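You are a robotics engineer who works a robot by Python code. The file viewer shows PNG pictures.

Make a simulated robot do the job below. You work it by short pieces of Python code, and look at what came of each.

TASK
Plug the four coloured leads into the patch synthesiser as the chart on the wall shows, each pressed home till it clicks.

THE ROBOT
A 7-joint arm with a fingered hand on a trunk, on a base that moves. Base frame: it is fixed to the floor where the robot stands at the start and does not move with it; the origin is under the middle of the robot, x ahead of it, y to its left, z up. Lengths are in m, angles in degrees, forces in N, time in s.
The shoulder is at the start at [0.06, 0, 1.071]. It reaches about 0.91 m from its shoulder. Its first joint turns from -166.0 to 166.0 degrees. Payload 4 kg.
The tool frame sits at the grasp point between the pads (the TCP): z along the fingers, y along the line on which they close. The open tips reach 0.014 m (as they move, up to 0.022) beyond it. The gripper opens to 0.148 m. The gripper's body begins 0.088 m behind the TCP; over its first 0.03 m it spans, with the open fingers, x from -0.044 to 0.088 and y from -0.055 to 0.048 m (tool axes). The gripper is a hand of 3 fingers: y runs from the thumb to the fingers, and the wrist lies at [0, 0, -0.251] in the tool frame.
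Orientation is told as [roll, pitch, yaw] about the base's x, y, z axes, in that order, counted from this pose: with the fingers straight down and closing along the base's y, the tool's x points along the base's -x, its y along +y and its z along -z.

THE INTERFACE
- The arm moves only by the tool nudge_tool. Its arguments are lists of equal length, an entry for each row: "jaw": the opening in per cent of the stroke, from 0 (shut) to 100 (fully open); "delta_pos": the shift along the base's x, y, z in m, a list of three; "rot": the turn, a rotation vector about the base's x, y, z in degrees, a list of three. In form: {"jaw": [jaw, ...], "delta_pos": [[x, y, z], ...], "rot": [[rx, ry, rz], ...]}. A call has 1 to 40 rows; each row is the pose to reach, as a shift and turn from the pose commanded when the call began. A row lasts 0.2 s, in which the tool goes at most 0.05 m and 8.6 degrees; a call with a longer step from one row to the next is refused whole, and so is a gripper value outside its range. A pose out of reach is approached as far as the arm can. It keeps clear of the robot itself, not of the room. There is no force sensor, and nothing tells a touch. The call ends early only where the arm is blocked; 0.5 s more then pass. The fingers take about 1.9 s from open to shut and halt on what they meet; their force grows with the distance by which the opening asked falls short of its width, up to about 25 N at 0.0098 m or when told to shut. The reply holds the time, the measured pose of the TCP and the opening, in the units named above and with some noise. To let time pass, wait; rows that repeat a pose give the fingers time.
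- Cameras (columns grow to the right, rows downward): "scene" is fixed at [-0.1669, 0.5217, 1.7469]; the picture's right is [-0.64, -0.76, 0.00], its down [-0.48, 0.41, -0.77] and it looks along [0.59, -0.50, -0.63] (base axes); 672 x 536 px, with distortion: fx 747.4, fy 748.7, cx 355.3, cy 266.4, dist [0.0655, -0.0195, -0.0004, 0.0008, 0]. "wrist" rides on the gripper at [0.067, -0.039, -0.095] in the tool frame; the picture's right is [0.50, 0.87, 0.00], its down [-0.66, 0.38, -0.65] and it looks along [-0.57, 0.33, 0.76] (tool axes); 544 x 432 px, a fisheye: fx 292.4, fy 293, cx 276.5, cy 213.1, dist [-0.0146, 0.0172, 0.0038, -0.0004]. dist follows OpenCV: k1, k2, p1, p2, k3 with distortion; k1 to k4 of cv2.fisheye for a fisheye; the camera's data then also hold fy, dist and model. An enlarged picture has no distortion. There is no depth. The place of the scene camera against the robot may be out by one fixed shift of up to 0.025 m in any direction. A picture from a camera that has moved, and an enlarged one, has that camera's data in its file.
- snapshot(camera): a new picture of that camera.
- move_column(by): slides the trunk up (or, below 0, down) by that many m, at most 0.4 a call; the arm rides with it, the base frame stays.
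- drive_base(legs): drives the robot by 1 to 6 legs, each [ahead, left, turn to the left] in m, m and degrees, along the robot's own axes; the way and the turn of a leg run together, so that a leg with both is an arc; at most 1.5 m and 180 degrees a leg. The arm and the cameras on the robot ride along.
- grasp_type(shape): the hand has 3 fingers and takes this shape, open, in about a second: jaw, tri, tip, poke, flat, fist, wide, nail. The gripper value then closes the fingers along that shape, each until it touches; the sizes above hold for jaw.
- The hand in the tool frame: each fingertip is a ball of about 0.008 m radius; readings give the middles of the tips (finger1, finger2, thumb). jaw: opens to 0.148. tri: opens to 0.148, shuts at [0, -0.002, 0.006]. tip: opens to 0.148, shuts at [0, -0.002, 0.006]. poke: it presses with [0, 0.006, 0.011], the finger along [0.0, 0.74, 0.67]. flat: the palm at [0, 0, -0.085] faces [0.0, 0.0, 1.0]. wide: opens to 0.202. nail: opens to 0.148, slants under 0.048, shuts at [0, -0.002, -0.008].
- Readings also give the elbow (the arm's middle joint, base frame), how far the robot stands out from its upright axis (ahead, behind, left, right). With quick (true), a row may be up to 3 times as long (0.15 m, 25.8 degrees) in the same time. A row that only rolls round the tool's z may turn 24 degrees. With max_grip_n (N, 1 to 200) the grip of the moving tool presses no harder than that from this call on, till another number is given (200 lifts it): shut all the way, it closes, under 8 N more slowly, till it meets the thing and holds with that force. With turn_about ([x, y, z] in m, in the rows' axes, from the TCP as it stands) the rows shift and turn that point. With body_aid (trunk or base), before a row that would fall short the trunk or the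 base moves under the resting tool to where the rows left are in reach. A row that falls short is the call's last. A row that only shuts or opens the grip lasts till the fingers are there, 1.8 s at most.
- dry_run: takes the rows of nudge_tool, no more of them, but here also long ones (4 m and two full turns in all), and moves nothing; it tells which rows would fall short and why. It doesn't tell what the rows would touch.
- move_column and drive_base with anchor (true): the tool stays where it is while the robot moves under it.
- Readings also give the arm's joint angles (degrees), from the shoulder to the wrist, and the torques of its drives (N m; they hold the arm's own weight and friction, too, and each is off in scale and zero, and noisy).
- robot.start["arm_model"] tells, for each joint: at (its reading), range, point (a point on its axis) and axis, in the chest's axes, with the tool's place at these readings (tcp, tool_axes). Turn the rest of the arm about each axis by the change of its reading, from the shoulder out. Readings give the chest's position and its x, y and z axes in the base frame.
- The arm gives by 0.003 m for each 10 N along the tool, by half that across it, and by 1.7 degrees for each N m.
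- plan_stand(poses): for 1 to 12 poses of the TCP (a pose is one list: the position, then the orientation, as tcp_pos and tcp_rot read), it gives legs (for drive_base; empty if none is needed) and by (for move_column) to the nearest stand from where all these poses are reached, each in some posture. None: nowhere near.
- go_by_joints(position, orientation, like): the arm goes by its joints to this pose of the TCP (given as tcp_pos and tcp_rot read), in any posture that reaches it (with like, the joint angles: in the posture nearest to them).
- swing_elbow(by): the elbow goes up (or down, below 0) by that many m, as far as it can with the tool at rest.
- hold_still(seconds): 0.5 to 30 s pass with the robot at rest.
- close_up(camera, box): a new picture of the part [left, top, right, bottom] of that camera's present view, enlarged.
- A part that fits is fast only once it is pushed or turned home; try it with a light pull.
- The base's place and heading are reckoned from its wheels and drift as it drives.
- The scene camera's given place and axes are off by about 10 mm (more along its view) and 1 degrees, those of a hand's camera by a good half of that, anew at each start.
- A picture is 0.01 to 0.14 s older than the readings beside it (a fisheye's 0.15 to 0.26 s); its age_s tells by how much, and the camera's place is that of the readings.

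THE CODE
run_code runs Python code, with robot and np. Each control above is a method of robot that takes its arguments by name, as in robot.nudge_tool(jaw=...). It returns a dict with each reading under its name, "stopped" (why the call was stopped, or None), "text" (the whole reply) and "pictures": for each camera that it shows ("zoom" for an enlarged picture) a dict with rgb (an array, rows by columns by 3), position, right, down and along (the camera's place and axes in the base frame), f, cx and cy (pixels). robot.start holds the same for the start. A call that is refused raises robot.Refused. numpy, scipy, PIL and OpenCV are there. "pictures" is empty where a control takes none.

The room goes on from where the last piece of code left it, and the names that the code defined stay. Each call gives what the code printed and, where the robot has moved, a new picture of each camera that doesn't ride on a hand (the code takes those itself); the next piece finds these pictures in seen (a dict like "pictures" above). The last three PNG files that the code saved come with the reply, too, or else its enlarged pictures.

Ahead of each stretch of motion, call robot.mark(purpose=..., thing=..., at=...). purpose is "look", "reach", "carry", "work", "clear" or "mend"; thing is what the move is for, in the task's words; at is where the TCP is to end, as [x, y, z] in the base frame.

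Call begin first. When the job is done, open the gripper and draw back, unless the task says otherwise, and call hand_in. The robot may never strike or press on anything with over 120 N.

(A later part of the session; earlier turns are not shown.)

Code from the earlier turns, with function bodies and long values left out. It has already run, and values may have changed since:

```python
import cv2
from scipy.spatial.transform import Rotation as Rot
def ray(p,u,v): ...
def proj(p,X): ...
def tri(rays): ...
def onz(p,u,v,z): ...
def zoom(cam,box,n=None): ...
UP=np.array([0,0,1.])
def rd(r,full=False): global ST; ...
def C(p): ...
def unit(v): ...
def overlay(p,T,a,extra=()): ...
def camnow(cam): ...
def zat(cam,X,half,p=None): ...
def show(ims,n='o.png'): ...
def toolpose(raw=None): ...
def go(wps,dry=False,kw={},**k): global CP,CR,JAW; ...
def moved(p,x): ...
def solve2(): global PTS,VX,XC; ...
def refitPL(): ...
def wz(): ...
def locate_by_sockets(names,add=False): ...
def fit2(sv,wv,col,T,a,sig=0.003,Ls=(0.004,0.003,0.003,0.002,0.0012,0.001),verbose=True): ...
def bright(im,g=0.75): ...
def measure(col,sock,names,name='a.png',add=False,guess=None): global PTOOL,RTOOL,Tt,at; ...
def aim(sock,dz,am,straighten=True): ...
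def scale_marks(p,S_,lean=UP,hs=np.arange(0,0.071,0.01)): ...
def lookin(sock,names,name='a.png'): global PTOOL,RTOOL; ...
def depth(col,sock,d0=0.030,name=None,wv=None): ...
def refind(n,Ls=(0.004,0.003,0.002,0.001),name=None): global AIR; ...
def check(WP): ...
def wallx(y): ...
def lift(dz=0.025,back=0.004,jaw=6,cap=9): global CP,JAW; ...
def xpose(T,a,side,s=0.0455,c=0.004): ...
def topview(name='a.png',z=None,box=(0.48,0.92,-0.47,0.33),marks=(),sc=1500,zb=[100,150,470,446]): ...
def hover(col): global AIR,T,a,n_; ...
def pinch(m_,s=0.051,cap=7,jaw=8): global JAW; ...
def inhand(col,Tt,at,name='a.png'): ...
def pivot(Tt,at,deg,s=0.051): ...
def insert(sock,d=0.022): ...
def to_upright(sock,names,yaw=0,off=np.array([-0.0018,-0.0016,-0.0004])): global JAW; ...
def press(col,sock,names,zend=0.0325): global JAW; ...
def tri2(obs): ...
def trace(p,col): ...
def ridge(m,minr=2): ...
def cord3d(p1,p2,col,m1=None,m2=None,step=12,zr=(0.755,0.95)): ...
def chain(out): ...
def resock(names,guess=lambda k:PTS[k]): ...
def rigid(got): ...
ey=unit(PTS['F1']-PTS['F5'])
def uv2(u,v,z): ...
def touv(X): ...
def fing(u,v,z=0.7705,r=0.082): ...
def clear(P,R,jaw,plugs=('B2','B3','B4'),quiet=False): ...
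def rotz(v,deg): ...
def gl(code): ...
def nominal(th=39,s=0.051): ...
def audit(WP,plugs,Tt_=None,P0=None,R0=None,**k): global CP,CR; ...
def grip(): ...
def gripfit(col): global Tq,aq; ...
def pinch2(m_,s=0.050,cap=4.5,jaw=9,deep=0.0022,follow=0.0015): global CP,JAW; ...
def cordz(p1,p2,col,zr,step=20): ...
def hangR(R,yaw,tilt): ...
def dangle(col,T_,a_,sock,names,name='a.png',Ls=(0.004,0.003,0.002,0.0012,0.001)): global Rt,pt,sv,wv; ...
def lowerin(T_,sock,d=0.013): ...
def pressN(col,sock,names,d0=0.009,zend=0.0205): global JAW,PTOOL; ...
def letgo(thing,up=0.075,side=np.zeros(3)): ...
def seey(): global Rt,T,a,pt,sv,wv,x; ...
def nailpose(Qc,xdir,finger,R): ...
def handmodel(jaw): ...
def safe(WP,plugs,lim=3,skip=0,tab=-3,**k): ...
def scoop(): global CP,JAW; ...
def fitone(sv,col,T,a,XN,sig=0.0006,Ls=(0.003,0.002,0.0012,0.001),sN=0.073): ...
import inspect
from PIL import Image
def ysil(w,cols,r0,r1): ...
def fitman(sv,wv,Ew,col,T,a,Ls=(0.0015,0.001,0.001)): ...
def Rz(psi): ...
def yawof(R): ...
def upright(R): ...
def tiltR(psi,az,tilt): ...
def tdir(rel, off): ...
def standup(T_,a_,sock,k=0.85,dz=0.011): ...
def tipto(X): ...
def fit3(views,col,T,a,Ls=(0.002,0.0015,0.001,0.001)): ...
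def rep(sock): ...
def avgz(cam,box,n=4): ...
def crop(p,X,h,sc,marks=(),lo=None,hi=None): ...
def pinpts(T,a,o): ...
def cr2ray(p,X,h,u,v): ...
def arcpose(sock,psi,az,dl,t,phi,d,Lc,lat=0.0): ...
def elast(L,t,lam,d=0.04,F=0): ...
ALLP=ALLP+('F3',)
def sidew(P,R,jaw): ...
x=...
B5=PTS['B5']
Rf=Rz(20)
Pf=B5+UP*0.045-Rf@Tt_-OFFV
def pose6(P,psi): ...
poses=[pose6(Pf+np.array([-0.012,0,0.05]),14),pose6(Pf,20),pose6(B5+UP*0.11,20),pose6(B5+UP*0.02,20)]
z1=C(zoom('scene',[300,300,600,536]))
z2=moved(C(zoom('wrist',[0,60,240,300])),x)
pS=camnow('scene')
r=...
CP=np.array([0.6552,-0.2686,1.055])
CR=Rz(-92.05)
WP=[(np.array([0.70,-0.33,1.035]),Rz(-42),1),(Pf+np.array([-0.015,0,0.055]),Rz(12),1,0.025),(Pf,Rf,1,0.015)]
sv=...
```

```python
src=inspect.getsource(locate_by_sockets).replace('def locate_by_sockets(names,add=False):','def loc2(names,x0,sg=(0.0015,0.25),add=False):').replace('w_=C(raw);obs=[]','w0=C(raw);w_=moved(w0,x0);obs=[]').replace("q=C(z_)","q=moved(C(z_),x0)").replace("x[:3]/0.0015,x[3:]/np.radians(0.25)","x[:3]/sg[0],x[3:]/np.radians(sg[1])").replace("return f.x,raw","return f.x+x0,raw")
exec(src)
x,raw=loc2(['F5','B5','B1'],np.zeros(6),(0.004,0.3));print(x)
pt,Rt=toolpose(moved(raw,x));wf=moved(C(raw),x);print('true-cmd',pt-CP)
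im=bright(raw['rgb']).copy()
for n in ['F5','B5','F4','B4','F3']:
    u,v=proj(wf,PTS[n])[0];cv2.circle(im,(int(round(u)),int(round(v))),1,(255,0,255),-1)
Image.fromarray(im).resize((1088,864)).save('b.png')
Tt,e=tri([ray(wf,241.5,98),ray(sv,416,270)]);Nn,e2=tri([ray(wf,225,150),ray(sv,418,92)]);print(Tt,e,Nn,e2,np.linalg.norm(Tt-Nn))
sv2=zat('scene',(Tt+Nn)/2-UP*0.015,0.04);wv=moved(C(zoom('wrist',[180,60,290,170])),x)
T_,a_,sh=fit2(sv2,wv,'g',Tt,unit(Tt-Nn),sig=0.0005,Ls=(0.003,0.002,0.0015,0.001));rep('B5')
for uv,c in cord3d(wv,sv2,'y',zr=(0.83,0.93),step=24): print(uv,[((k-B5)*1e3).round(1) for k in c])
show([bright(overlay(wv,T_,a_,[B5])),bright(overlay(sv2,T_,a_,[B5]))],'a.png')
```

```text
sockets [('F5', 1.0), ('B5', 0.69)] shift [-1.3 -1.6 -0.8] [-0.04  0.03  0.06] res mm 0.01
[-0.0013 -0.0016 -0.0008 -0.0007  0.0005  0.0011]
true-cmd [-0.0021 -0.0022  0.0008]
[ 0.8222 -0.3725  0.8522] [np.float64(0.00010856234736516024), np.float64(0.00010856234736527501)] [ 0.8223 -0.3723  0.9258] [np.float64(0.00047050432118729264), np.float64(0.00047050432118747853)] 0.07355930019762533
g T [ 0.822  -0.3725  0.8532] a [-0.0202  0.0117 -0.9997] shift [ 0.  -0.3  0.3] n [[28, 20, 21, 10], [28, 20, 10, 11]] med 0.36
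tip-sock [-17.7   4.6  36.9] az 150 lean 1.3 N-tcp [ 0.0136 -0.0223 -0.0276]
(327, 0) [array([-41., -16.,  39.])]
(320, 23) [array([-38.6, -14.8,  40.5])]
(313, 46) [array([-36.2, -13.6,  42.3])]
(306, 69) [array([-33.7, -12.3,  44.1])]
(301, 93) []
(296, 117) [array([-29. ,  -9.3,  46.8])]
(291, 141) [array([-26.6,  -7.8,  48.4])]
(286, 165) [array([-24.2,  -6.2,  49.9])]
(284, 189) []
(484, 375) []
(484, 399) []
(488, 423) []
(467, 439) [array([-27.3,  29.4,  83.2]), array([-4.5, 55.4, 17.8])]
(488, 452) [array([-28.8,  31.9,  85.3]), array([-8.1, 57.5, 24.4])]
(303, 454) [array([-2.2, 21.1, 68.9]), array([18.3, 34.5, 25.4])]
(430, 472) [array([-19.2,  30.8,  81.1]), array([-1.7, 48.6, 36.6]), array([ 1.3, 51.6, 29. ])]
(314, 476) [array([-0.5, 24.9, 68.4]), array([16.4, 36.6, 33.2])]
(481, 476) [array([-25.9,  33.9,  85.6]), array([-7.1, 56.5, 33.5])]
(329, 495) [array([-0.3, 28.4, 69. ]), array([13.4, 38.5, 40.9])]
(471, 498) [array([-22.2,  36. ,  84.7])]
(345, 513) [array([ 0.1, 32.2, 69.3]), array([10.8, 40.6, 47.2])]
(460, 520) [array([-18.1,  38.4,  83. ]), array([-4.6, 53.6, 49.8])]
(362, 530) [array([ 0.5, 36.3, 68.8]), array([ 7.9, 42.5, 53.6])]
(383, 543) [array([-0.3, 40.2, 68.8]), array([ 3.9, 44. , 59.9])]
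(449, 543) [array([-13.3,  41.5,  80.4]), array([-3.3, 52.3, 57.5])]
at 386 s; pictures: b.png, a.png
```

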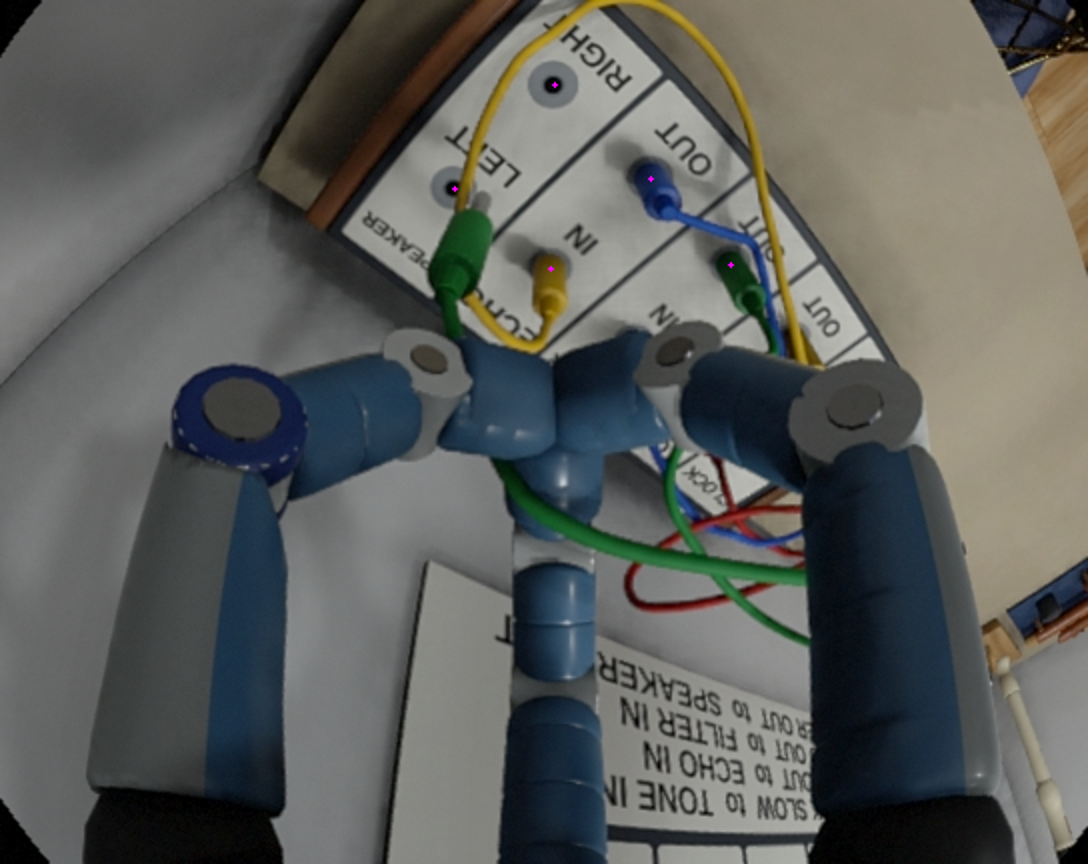

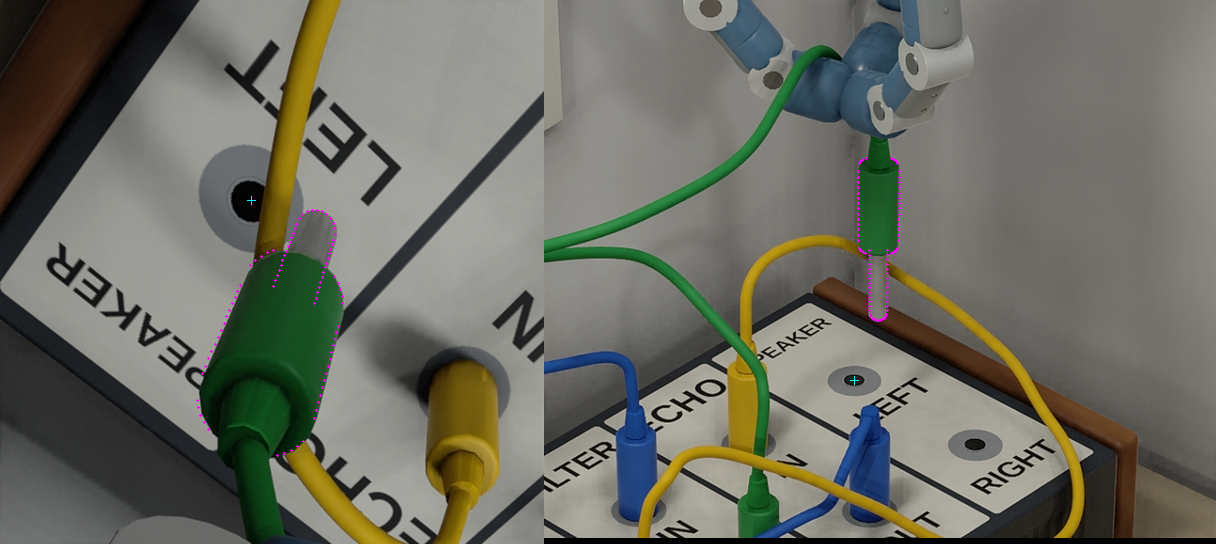

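```python
T_=T_+np.array([0.0015,-0.001,0]);P0=CP.copy();XD=x.copy()
WP=[(tipto(B5+np.array([-0.016,0.004,0.066])),CR,1,0.012),(tipto(B5+np.array([-0.007,-0.001,0.073])),CR,1,0.008),(tipto(B5+np.array([0.002,-0.003,0.066])),CR,1,0.008),(tipto(B5+np.array([0.002,-0.002,0.03])),CR,1,0.01),(tipto(B5+np.array([0,0,0.008])),CR,1,0.008)]
print(sidew(WP[2][0],CR,1))
if safe(WP,ALLP):
    robot.mark(purpose='carry',thing='green plug to SPEAKER LEFT',at=[float(k) for k in WP[-1][0]])
    go(WP)
    x,raw=loc2(['F5','B5'],XD);pt,Rt=toolpose(moved(raw,x));Tp=T_+CP-P0
    sv2=zat('scene',Tp+UP*0.025,0.04);wv=moved(C(zoom('wrist',[180,60,290,170])),x)
    T_,a_,sh=fit2(sv2,wv,'g',Tp,-UP,sig=0.0003,Ls=(0.005,0.004,0.003,0.002,0.0015,0.001));rep('B5')
    show([bright(overlay(wv,T_,a_,[B5])),bright(overlay(sv2,T_,a_,[B5]))],'a.png')
```

```text
(41, 'cam')
12 rows {'synth': (107, 'f10', 11), 'wall': (34, 'f21', 5), 'table': (166, 'f11', 11), 'B2': (125, 'f21', 11), 'B3': (86, 'f20', 11), 'B4': (65, 'f20', 11), 'F4': (69, 'f10', 11), 'F2': (137, 'f10', 11), 'F1': (183, 'f21', 11), 'F3': (95, 'f10', 11)} every row is in reach OK
t 388.2 stop None tcp [0.8279, -0.3523, 0.9253] [0.4, -0.2, 20.2] w 0.0 q [27.6, 42.5, 10.2, 65.0, -6.7, 73.1, -128.4] tips [[0.0055, 0.0044, -0.006], [-0.0065, 0.0031, -0.0043], [0.0, -0.0069, -0.006]]
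rows 12 err mm [-1.1 -1.   1.6] deg [ 0.47 -0.1   0.24] tq [0.33, -17.46, 0.46, -6.15, 0.04, -0.03, 0.04] chest [0.2356, -0.1397, 1.0115]
sockets [('F5', 1.0), ('B5', 0.56)] shift [ 0.4  0.4 -0.2] [ 0.04 -0.03 -0.01] res mm 0.01
g T [ 0.8382 -0.3787  0.8229] a [ 0.0142 -0.0322 -0.9994] shift [ 0.1 -0.1  0.2] n [[22, 20, 14, 7], [28, 20, 12, 5]] med 0.45
tip-sock [-1.6 -1.6  6.7] az -66 lean 2.0 N-tcp [ 0.0109 -0.0217 -0.0288]
at 388 s; pictures: scene, a.png
```

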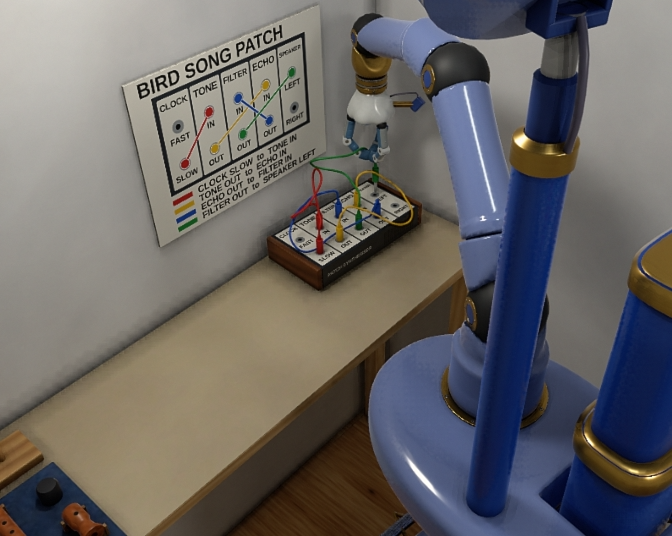

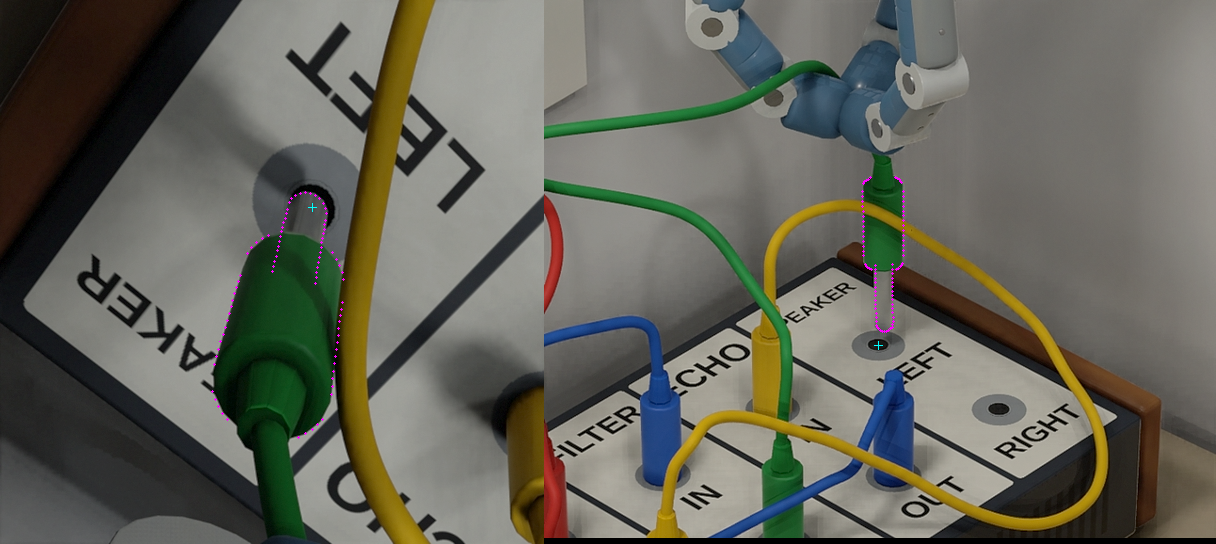

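```python
off=T_-B5;P_=CP-np.array([off[0],off[1],0]);dl=a_*[1,1,0]
WP=[(P_-UP*0.003,CR,1,0.0015),(P_-UP*(off[2]+0.002),CR,1,0.0025),(P_-UP*(off[2]+0.0115)+dl*0.06,CR,1,0.0035)]
if safe(WP,ALLP):
    robot.mark(purpose='carry',thing='green plug into SPEAKER LEFT',at=[float(k) for k in WP[-1][0]])
    go(WP)
    x,raw=loc2(['F5','B5'],XD);pt,Rt=toolpose(moved(raw,x))
    sv2=zat('scene',B5+UP*0.025,0.04);wv=moved(C(zoom('wrist',[180,60,290,170])),x)
    T_,a_,sh=fit2(sv2,wv,'g',B5-UP*0.009,-UP,sig=0.0003,Ls=(0.004,0.003,0.002,0.0015,0.001));rep('B5')
    show([bright(overlay(wv,T_,a_,[B5])),bright(overlay(sv2,T_,a_,[B5]))],'a.png')
```

```text
9 rows {'synth': (89, 'f10', 8), 'wall': (34, 'f21', 2), 'table': (148, 'f11', 8), 'B2': (115, 'f21', 8), 'B3': (73, 'f20', 7), 'B4': (47, 'f20', 8), 'F4': (53, 'f10', 8), 'F2': (129, 'f10', 7), 'F1': (177, 'f21', 8), 'F3': (84, 'f10', 7)} every row is in reach OK
t 390.4 stop None tcp [0.8299, -0.3534, 0.9059] [0.4, -0.1, 20.2] w 0.0 q [27.6, 43.7, 10.1, 66.1, -6.9, 70.8, -128.2] tips [[0.0055, 0.0044, -0.006], [-0.0065, 0.0031, -0.0043], [0.0, -0.0069, -0.006]]
rows 9 err mm [-0.2 -0.6  0.7] deg [ 0.44 -0.13  0.14] tq [0.22, -17.31, 0.48, -5.99, -0.05, -0.08, 0.03] chest [0.2355, -0.1397, 1.0115]
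sockets [('F5', 1.0), ('B5', 0.62)] shift [-0.7  0.4  0.6] [0.04 0.03 0.14] res mm 0.03
g T [ 0.8389 -0.3786  0.81  ] a [ 0.0238 -0.0215 -0.9995] shift [-0.3 -0.3 -0.1] n [[15, 2, 23, 8], [26, 1, 19, 11]] med 0.55
tip-sock [-0.8 -1.5 -6.2] az -42 lean 1.8 N-tcp [ 0.0091 -0.0225 -0.0233]
at 392 s; pictures: scene, a.png
```

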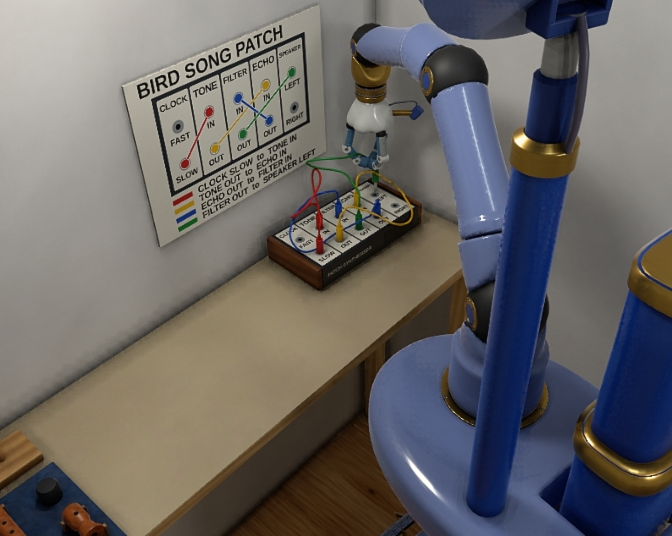

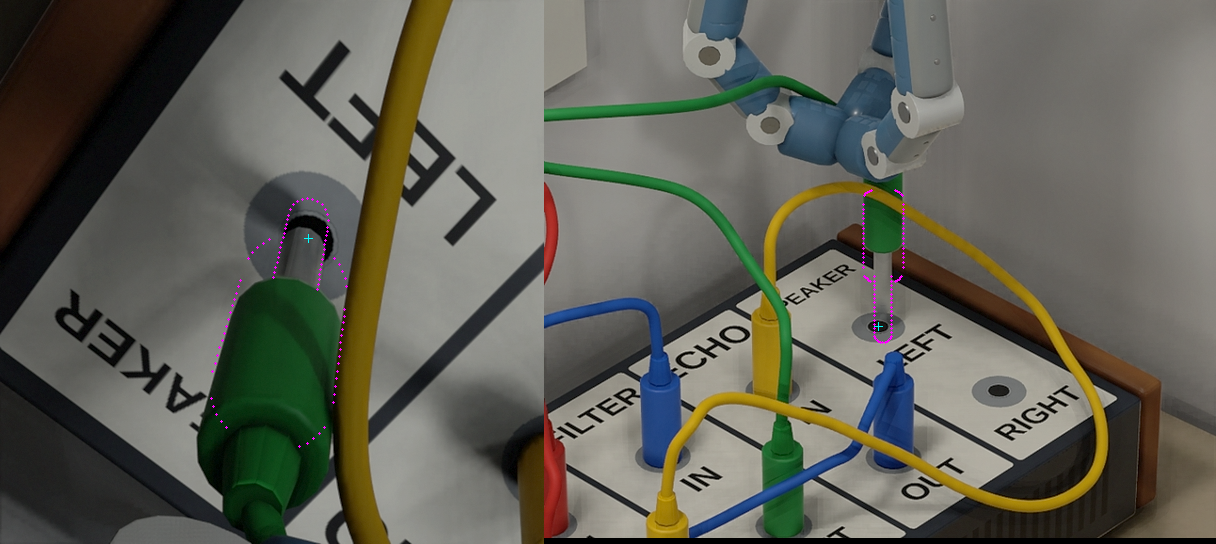

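```python
T_,a_,sh=fit2(sv2,wv,'g',B5+np.array([-0.001,-0.001,0.004]),-UP,sig=0.0003,Ls=(0.003,0.002,0.0015,0.001));rep('B5')
sv3=zat('scene',B5+UP*0.04,0.015);wv4=moved(C(zoom('wrist',[190,130,300,270])),x)
show([crop(sv3,B5+UP*0.012,70,4,[(pinpts(T_,a_,sv3['position']),(255,0,255))],lo=5)[0],crop(sv3,B5+UP*0.08,140,2,lo=5)[0]],'a.png')
show([bright(overlay(wv,T_,a_,[B5])),bright(wv4['rgb'])],'b.png')
```

```text
g T [ 0.8384 -0.3784  0.8232] a [ 0.0165 -0.03   -0.9994] shift [ 0.1 -0.   0.1] n [[19, 10, 20, 8], [28, 18, 12, 9]] med 0.4
tip-sock [-1.3 -1.2  7. ] az -61 lean 2.0 N-tcp [ 0.0091 -0.0217 -0.0101]
at 394 s; pictures: a.png, b.png
```

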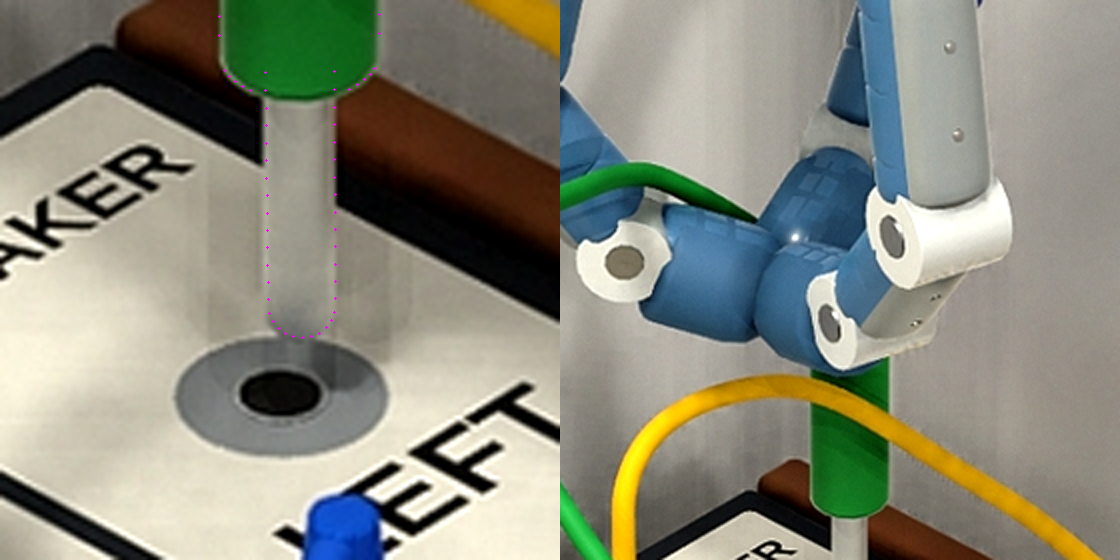

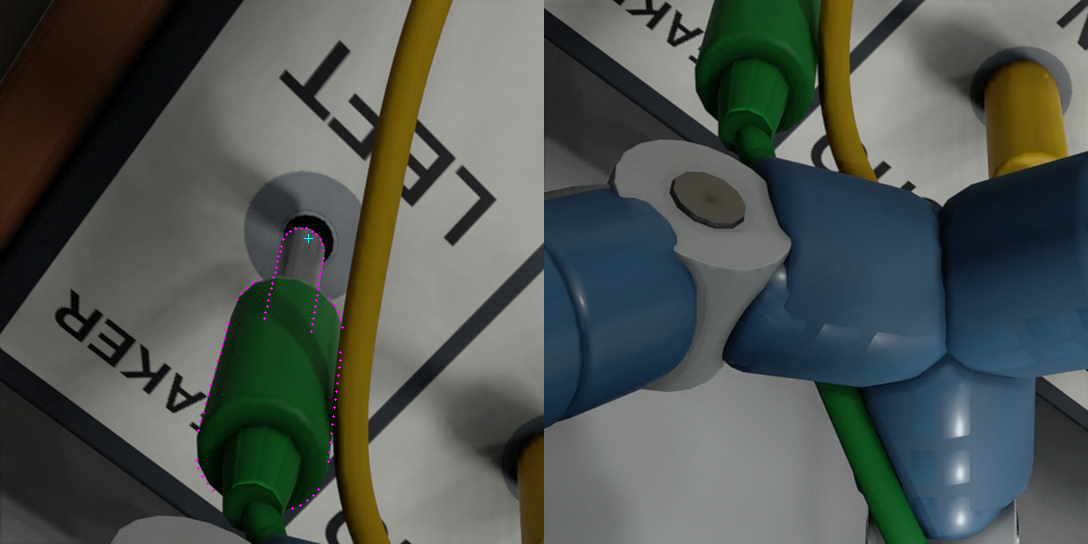

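```python
off=T_-B5;P0=CP.copy()
WP=[(CP-np.array([off[0],off[1],0.004]),CR,1,0.0015)]
if safe(WP,ALLP):
    robot.mark(purpose='mend',thing='green plug into SPEAKER LEFT',at=[float(k) for k in WP[-1][0]])
    go(WP)
    x,raw=loc2(['F5','B5'],XD);pt,Rt=toolpose(moved(raw,x))
    sv2=zat('scene',B5+UP*0.025,0.04);wv=moved(C(zoom('wrist',[180,60,290,170])),x)
    T_,a_,sh=fit2(sv2,wv,'g',T_-UP*0.002,a_,sig=0.0003,Ls=(0.004,0.003,0.002,0.0015,0.001));rep('B5')
    show([bright(overlay(wv,T_,a_,[B5])),bright(overlay(sv2,T_,a_,[B5]))],'a.png')
    Image.fromarray(bright(raw['rgb'])).resize((1088,864)).save('b.png')
```

```text
3 rows {'synth': (85, 'f10', 2), 'wall': (32, 'f21', 2), 'table': (144, 'f11', 2), 'B2': (112, 'f21', 2), 'B3': (69, 'f20', 2), 'B4': (43, 'f20', 2), 'F4': (49, 'f10', 2), 'F2': (126, 'f11', 2), 'F1': (175, 'f11', 2), 'F3': (81, 'f10', 2)} every row is in reach OK
t 397.1 stop None tcp [0.832, -0.3525, 0.9025] [0.4, -0.2, 20.2] w 0.0 q [27.4, 44.2, 10.1, 65.9, -7.0, 70.5, -128.1] tips [[0.0055, 0.0044, -0.006], [-0.0065, 0.0031, -0.0043], [0.0, -0.0069, -0.006]]
rows 3 err mm [ 0.  -1.4  0.8] deg [ 0.43 -0.03  0.17] tq [-0.24, -17.02, 0.66, -6.17, -0.02, -0.05, 0.07] chest [0.2356, -0.1398, 1.0115]
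sockets [('F5', 1.0), ('B5', 0.62)] shift [-0.3  0.4  0.2] [0.04 0.01 0.1 ] res mm 0.02
g T [ 0.8443 -0.385   0.8214] a [ 0.1275 -0.2774 -0.9523] shift [-0. -0. -0.] n [[24, 10, 20, 4], [0, 0, 10, 10]] med 0.53
tip-sock [ 4.6 -7.9  5.2] az -65 lean 17.8 N-tcp [ 0.0048 -0.0109 -0.0111]
at 399 s; pictures: scene, a.png, b.png
```

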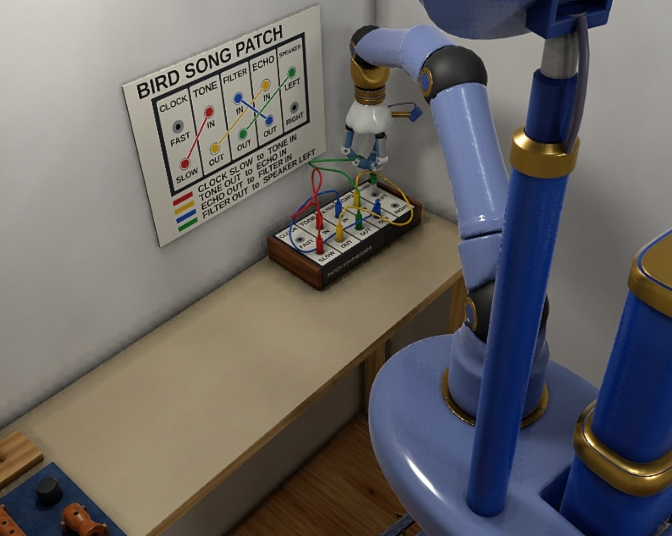

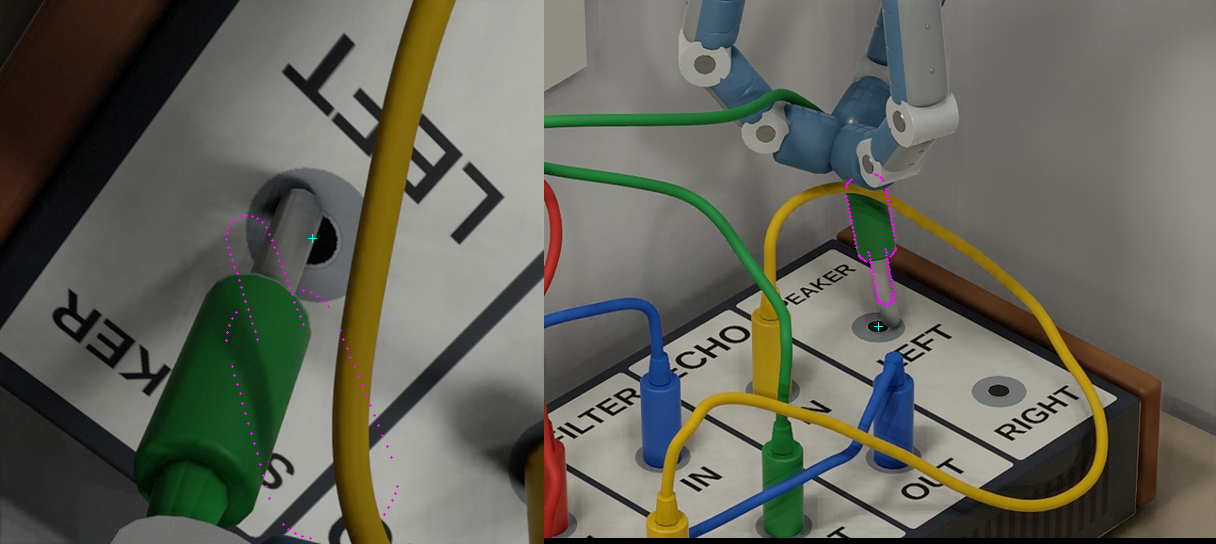

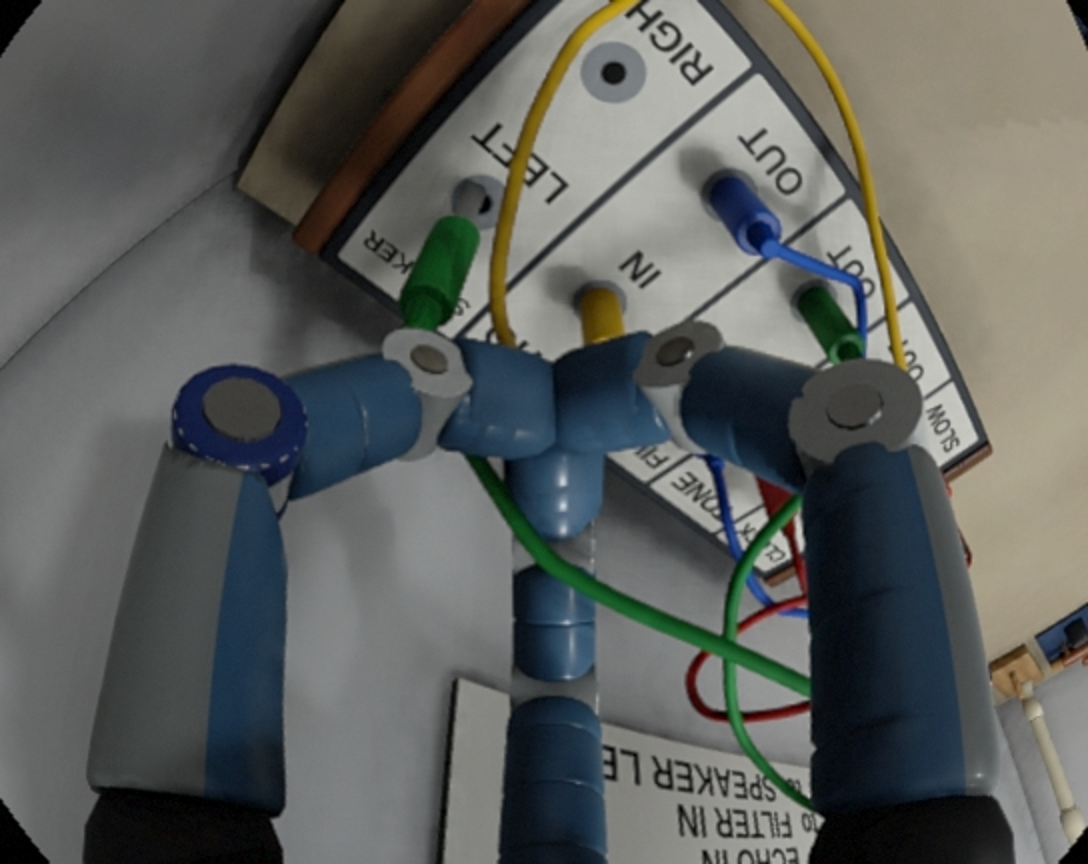

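```python
Tt,e=tri([ray(wv,305,189),ray(sv2,891-544,327)]);print((Tt-B5)*1e3,e)
WP=[(CP+np.array([-0.001,-0.002,0.010]),CR,1,0.004),(CP+np.array([-0.002,-0.006,0.022]),CR,1,0.004)]
if safe(WP,ALLP):
    robot.mark(purpose='mend',thing='green plug into SPEAKER LEFT',at=[float(k) for k in WP[-1][0]])
    go(WP)
    x,raw=loc2(['F5','B5'],XD);pt,Rt=toolpose(moved(raw,x))
    sv2=zat('scene',B5+UP*0.035,0.04);wv=moved(C(zoom('wrist',[180,60,290,170])),x)
    show([bright(wv['rgb']),bright(sv2['rgb'])],'a.png')
    Image.fromarray(bright(raw['rgb'])).resize((1088,864)).save('b.png')
```

```text
[-3.0175 -4.6718 -1.2015] [np.float64(0.0009014161666467386), np.float64(0.0009014161666466701)]
7 rows {'synth': (87, 'f10', 0), 'wall': (32, 'f21', 0), 'table': (146, 'f11', 0), 'B2': (113, 'f21', 0), 'B3': (71, 'f20', 0), 'B4': (45, 'f20', 0), 'F4': (51, 'f10', 0), 'F2': (127, 'f11', 0), 'F1': (176, 'f11', 0), 'F3': (82, 'f10', 0)} every row is in reach OK
t 402.1 stop None tcp [0.8295, -0.3591, 0.9243] [0.4, -0.2, 20.2] w 0.0 q [28.0, 43.2, 10.3, 63.9, -6.8, 73.5, -128.8] tips [[0.0055, 0.0044, -0.006], [-0.0065, 0.0031, -0.0043], [0.0, -0.0069, -0.006]]
rows 7 err mm [ 0.   0.1 -0.2] deg [ 0.45 -0.06  0.21] tq [0.35, -16.85, 0.53, -6.69, 0.01, 0.1, 0.01] chest [0.2355, -0.1397, 1.0115]
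sockets [('F5', 1.0), ('B5', 0.72)] shift [-0.7 -0.4  0.6] [-0.03  0.04  0.06] res mm 0.02
at 404 s; pictures: scene, a.png, b.png
```

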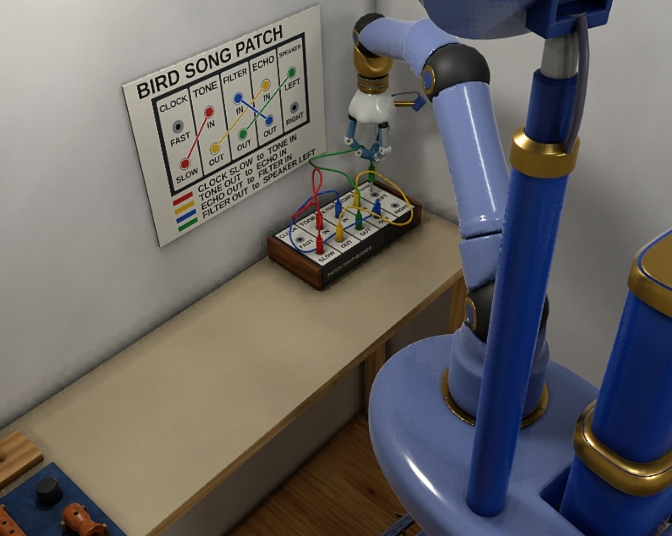

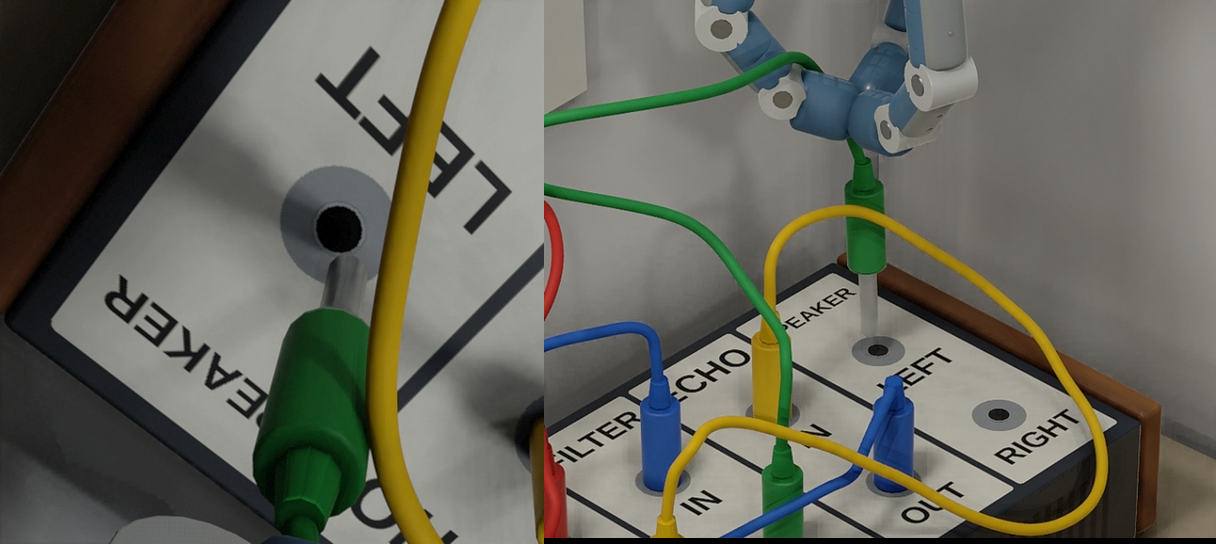

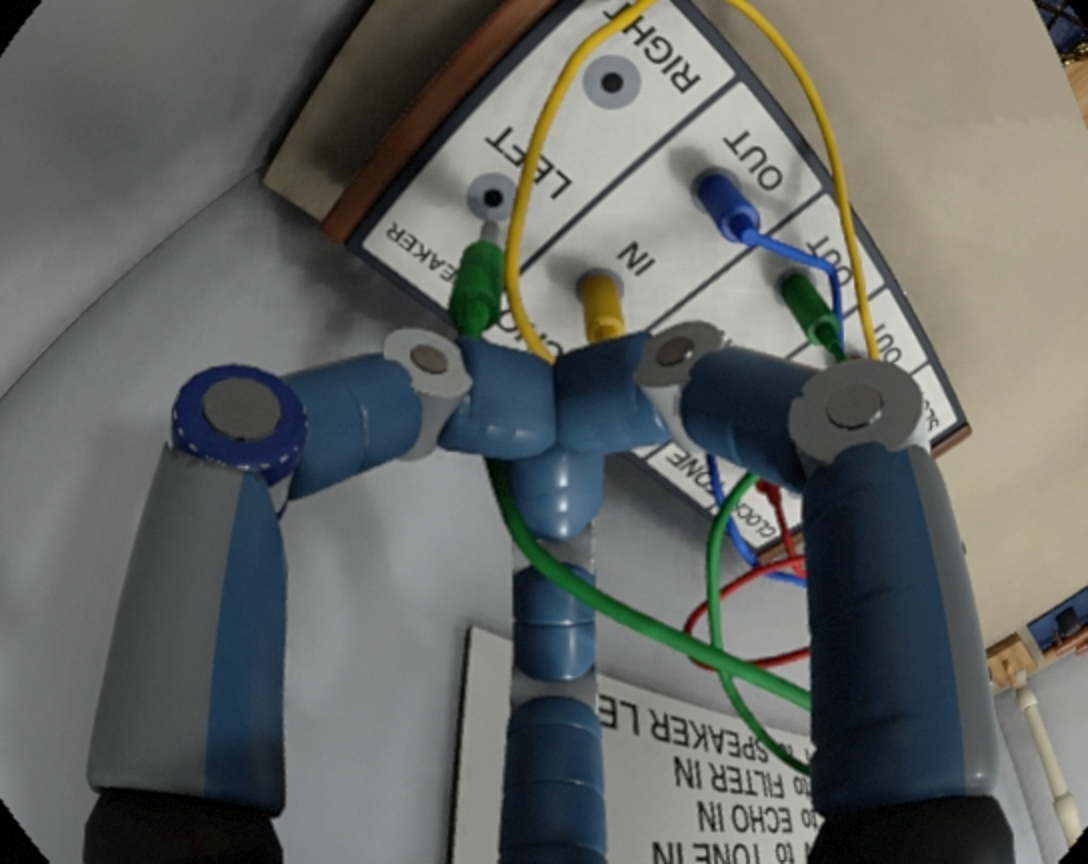

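```python
Tt,e=tri([ray(wv,350,256),ray(sv2,871-544,338)]);print((Tt-B5)*1e3,e)
T_,a_,sh=fit2(sv2,wv,'g',Tt,unit([0,-0.03,-1]),sig=0.0003,Ls=(0.003,0.002,0.0015,0.001));rep('B5')
x,raw=loc2(['F5','B5'],XD);sv2=zat('scene',B5+UP*0.035,0.04);wv=moved(C(zoom('wrist',[180,60,290,170])),x)
T_,a_,sh=fit2(sv2,wv,'g',T_,a_,sig=0.0003,Ls=(0.002,0.0015,0.001));rep('B5')
show([bright(overlay(wv,T_,a_,[B5])),bright(overlay(sv2,T_,a_,[B5]))],'a.png')
```

```text
[-0.0799  3.1384  6.5669] [np.float64(0.00020642633338909577), np.float64(0.00020642633338903204)]
g T [ 0.8402 -0.3735  0.8244] a [-0.0266 -0.0254 -0.9993] shift [-0.1 -0.1  0. ] n [[23, 20, 24, 9], [19, 16, 14, 9]] med 0.35
tip-sock [0.4 3.6 8.1] az -136 lean 2.1 N-tcp [ 0.0143 -0.0122 -0.026 ]
sockets [('F5', 1.0), ('B5', 0.71)] shift [-0.8 -0.4  0.8] [-0.02  0.04  0.03] res mm 0.02
g T [ 0.8413 -0.3724  0.8241] a [-0.0206 -0.0178 -0.9996] shift [-0.  -0.1  0.1] n [[22, 17, 10, 7], [20, 16, 16, 8]] med 0.4
tip-sock [1.6 4.7 7.8] az -139 lean 1.6 N-tcp [ 0.015  -0.0117 -0.0263]
at 407 s; pictures: a.png
```

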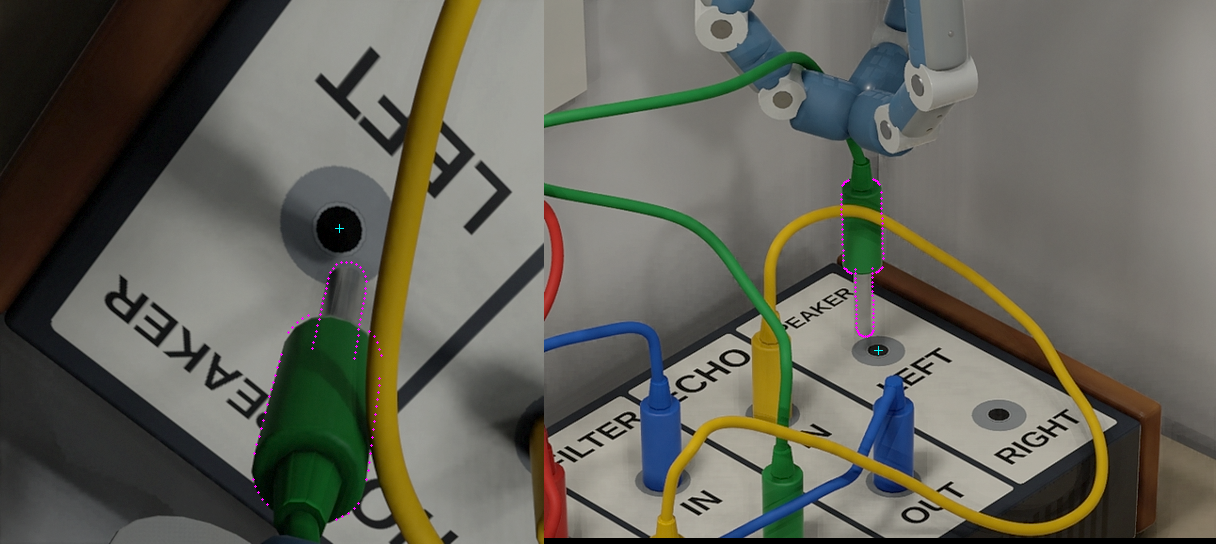

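```python
def meas(Tg,ag,Ls=(0.003,0.002,0.001)):
    global sv2,wv,T_,a_,pt,Rt,x
    x,raw=loc2(['F5','B5'],XD);pt,Rt=toolpose(moved(raw,x))
    sv2=zat('scene',B5+UP*0.03,0.04);wv=moved(C(zoom('wrist',[180,60,290,170])),x)
    T_,a_,sh=fit2(sv2,wv,'g',Tg,ag,sig=0.0003,Ls=Ls);rep('B5')
hist=[]
for i in range(3):
    meas(T_,a_);hist.append(T_.copy())
    if i and np.linalg.norm(hist[-1]-hist[-2])<0.0004: break
Tm=np.mean(hist[-2:],0);off=Tm-B5;P0=CP.copy();P_=CP-np.array([off[0],off[1],0])
WP=[((CP+P_)/2+UP*0.002,CR,1,0.0015),(P_-UP*(off[2]-0.004),CR,1,0.0015)]
if safe(WP,ALLP):
    robot.mark(purpose='mend',thing='green plug into SPEAKER LEFT',at=[float(k) for k in WP[-1][0]])
    go(WP);meas(Tm+CP-P0,a_,(0.004,0.003,0.002,0.001))
    show([bright(overlay(wv,T_,a_,[B5])),bright(overlay(sv2,T_,a_,[B5]))],'a.png')
```

```text
sockets [('F5', 1.0), ('B5', 0.74)] shift [-0.8 -0.4  0.8] [-0.02  0.04  0.06] res mm 0.02
g T [ 0.8421 -0.372   0.8243] a [-0.0051 -0.0078 -1.    ] shift [0.1 0.  0.1] n [[23, 20, 23, 11], [21, 15, 14, 11]] med 0.37
tip-sock [2.3 5.2 8.1] az -123 lean 0.5 N-tcp [ 0.0147 -0.0119 -0.0262]
sockets [('F5', 1.0), ('B5', 0.72)] shift [-0.8 -0.4  0.8] [-0.02  0.04  0.06] res mm 0.02
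g T [ 0.8421 -0.372   0.8243] a [-0.0053 -0.0088 -0.9999] shift [ 0.1 -0.   0.1] n [[23, 20, 24, 11], [20, 16, 14, 11]] med 0.35
tip-sock [2.4 5.1 8.1] az -121 lean 0.6 N-tcp [ 0.0148 -0.0119 -0.0261]
8 rows {'synth': (103, 'f10', 7), 'wall': (35, 'f21', 0), 'table': (162, 'f11', 7), 'B2': (130, 'f21', 0), 'B3': (89, 'f20', 7), 'B4': (62, 'f20', 7), 'F4': (68, 'f10', 7), 'F2': (142, 'f10', 0), 'F1': (189, 'f21', 0), 'F3': (99, 'f10', 7)} every row is in reach OK
t 417.2 stop None tcp [0.8256, -0.3645, 0.9208] [0.4, -0.1, 20.2] w 0.0 q [28.6, 43.3, 10.2, 64.4, -6.8, 72.9, -129.4] tips [[0.0055, 0.0044, -0.006], [-0.0065, 0.0031, -0.0043], [0.0, -0.0069, -0.006]]
rows 8 err mm [-1.5 -0.9  1. ] deg [ 0.42 -0.06  0.22] tq [0.51, -17.32, 0.68, -6.16, 0.02, -0.02, 0.02] chest [0.2355, -0.1397, 1.0115]
sockets [('F5', 1.0), ('B5', 0.75)] shift [0.  0.2 0.2] [ 0.03 -0.01  0.01] res mm 0.0
g T [ 0.8391 -0.3773  0.8207] a [-0.0092 -0.0087 -0.9999] shift [-0.  -0.1  0.1] n [[23, 20, 21, 10], [28, 20, 14, 10]] med 0.43
tip-sock [-0.6 -0.2  4.5] az -137 lean 0.7 N-tcp [ 0.0151 -0.0117 -0.0265]
at 419 s; pictures: scene, a.png
```

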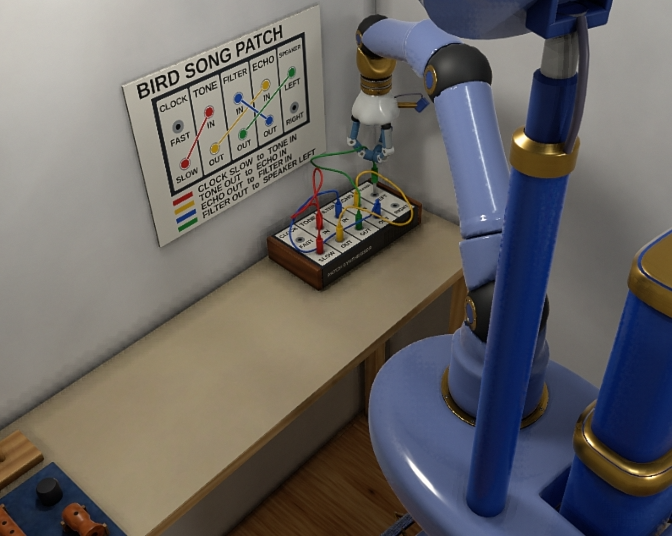

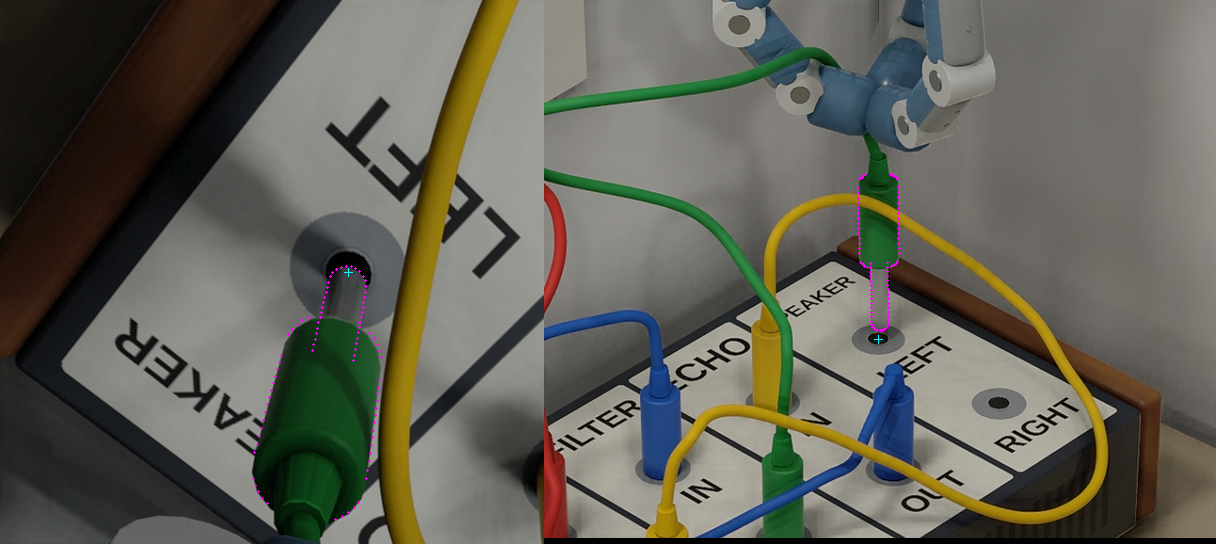

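```python
robot.mark(purpose='carry',thing='green plug into SPEAKER LEFT',at=[float(k) for k in CP-UP*0.0155])
P0=CP.copy();go([(CP+np.array([0.0002,0.0001,-0.008]),CR,1,0.003)])
meas(T_-UP*0.005,a_,(0.005,0.004,0.003,0.002,0.001))
if (T_-B5)[2]<-0.001:
    go([(CP-UP*0.008,CR,1,0.003)]);meas(B5-UP*0.009,-UP,(0.004,0.003,0.002,0.001))
show([bright(overlay(wv,T_,a_,[B5])),bright(overlay(sv2,T_,a_,[B5]))],'a.png')
```

```text
t 419.5 stop None tcp [0.8263, -0.3642, 0.9126] [0.4, -0.2, 20.2] w 0.0 q [28.6, 43.7, 10.2, 65.1, -6.9, 71.8, -129.3] tips [[0.0055, 0.0044, -0.006], [-0.0065, 0.0031, -0.0043], [0.0, -0.0069, -0.006]]
rows 3 err mm [-1.3 -1.5  0.1] deg [ 0.38 -0.11  0.1 ] tq [0.46, -17.44, 0.52, -6.16, -0.04, -0.03, 0.04] chest [0.2356, -0.1397, 1.0115]
sockets [('F5', 1.0), ('B5', 0.71)] shift [0.2 0.5 0.8] [ 0.06 -0.06  0.1 ] res mm 0.02
g T [ 0.8393 -0.3767  0.8125] a [-0.0173  0.0022 -0.9998] shift [0.2 0.  0.2] n [[25, 15, 23, 10], [28, 14, 15, 10]] med 0.46
tip-sock [-0.5  0.5 -3.7] az 173 lean 1.0 N-tcp [ 0.0153 -0.0118 -0.0263]
t 423.7 stop None tcp [0.8257, -0.3635, 0.9045] [0.4, -0.1, 20.2] w 0.0 q [28.6, 44.1, 10.2, 65.8, -7.0, 70.7, -129.3] tips [[0.0055, 0.0044, -0.006], [-0.0065, 0.0031, -0.0043], [0.0, -0.0069, -0.006]]
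rows 3 err mm [-1.7 -1.2  0.5] deg [ 0.42 -0.02  0.2 ] tq [0.37, -17.22, 0.52, -6.06, -0.04, -0.06, 0.02] chest [0.2356, -0.1397, 1.0115]
sockets [('F5', 1.0), ('B5', 0.61)] shift [0.4 0.4 0.6] [ 0.05 -0.04 -0.07] res mm 0.02
g T [ 0.8405 -0.3774  0.8071] a [ 0.0147  0.0264 -0.9995] shift [-0.1 -0.1  0. ] n [[26, 12, 19, 4], [28, 17, 5, 11]] med 0.42
tip-sock [ 0.7 -0.3 -9.1] az 61 lean 1.7 N-tcp [ 0.014  -0.0143 -0.024 ]
at 425 s; pictures: scene, a.png
```

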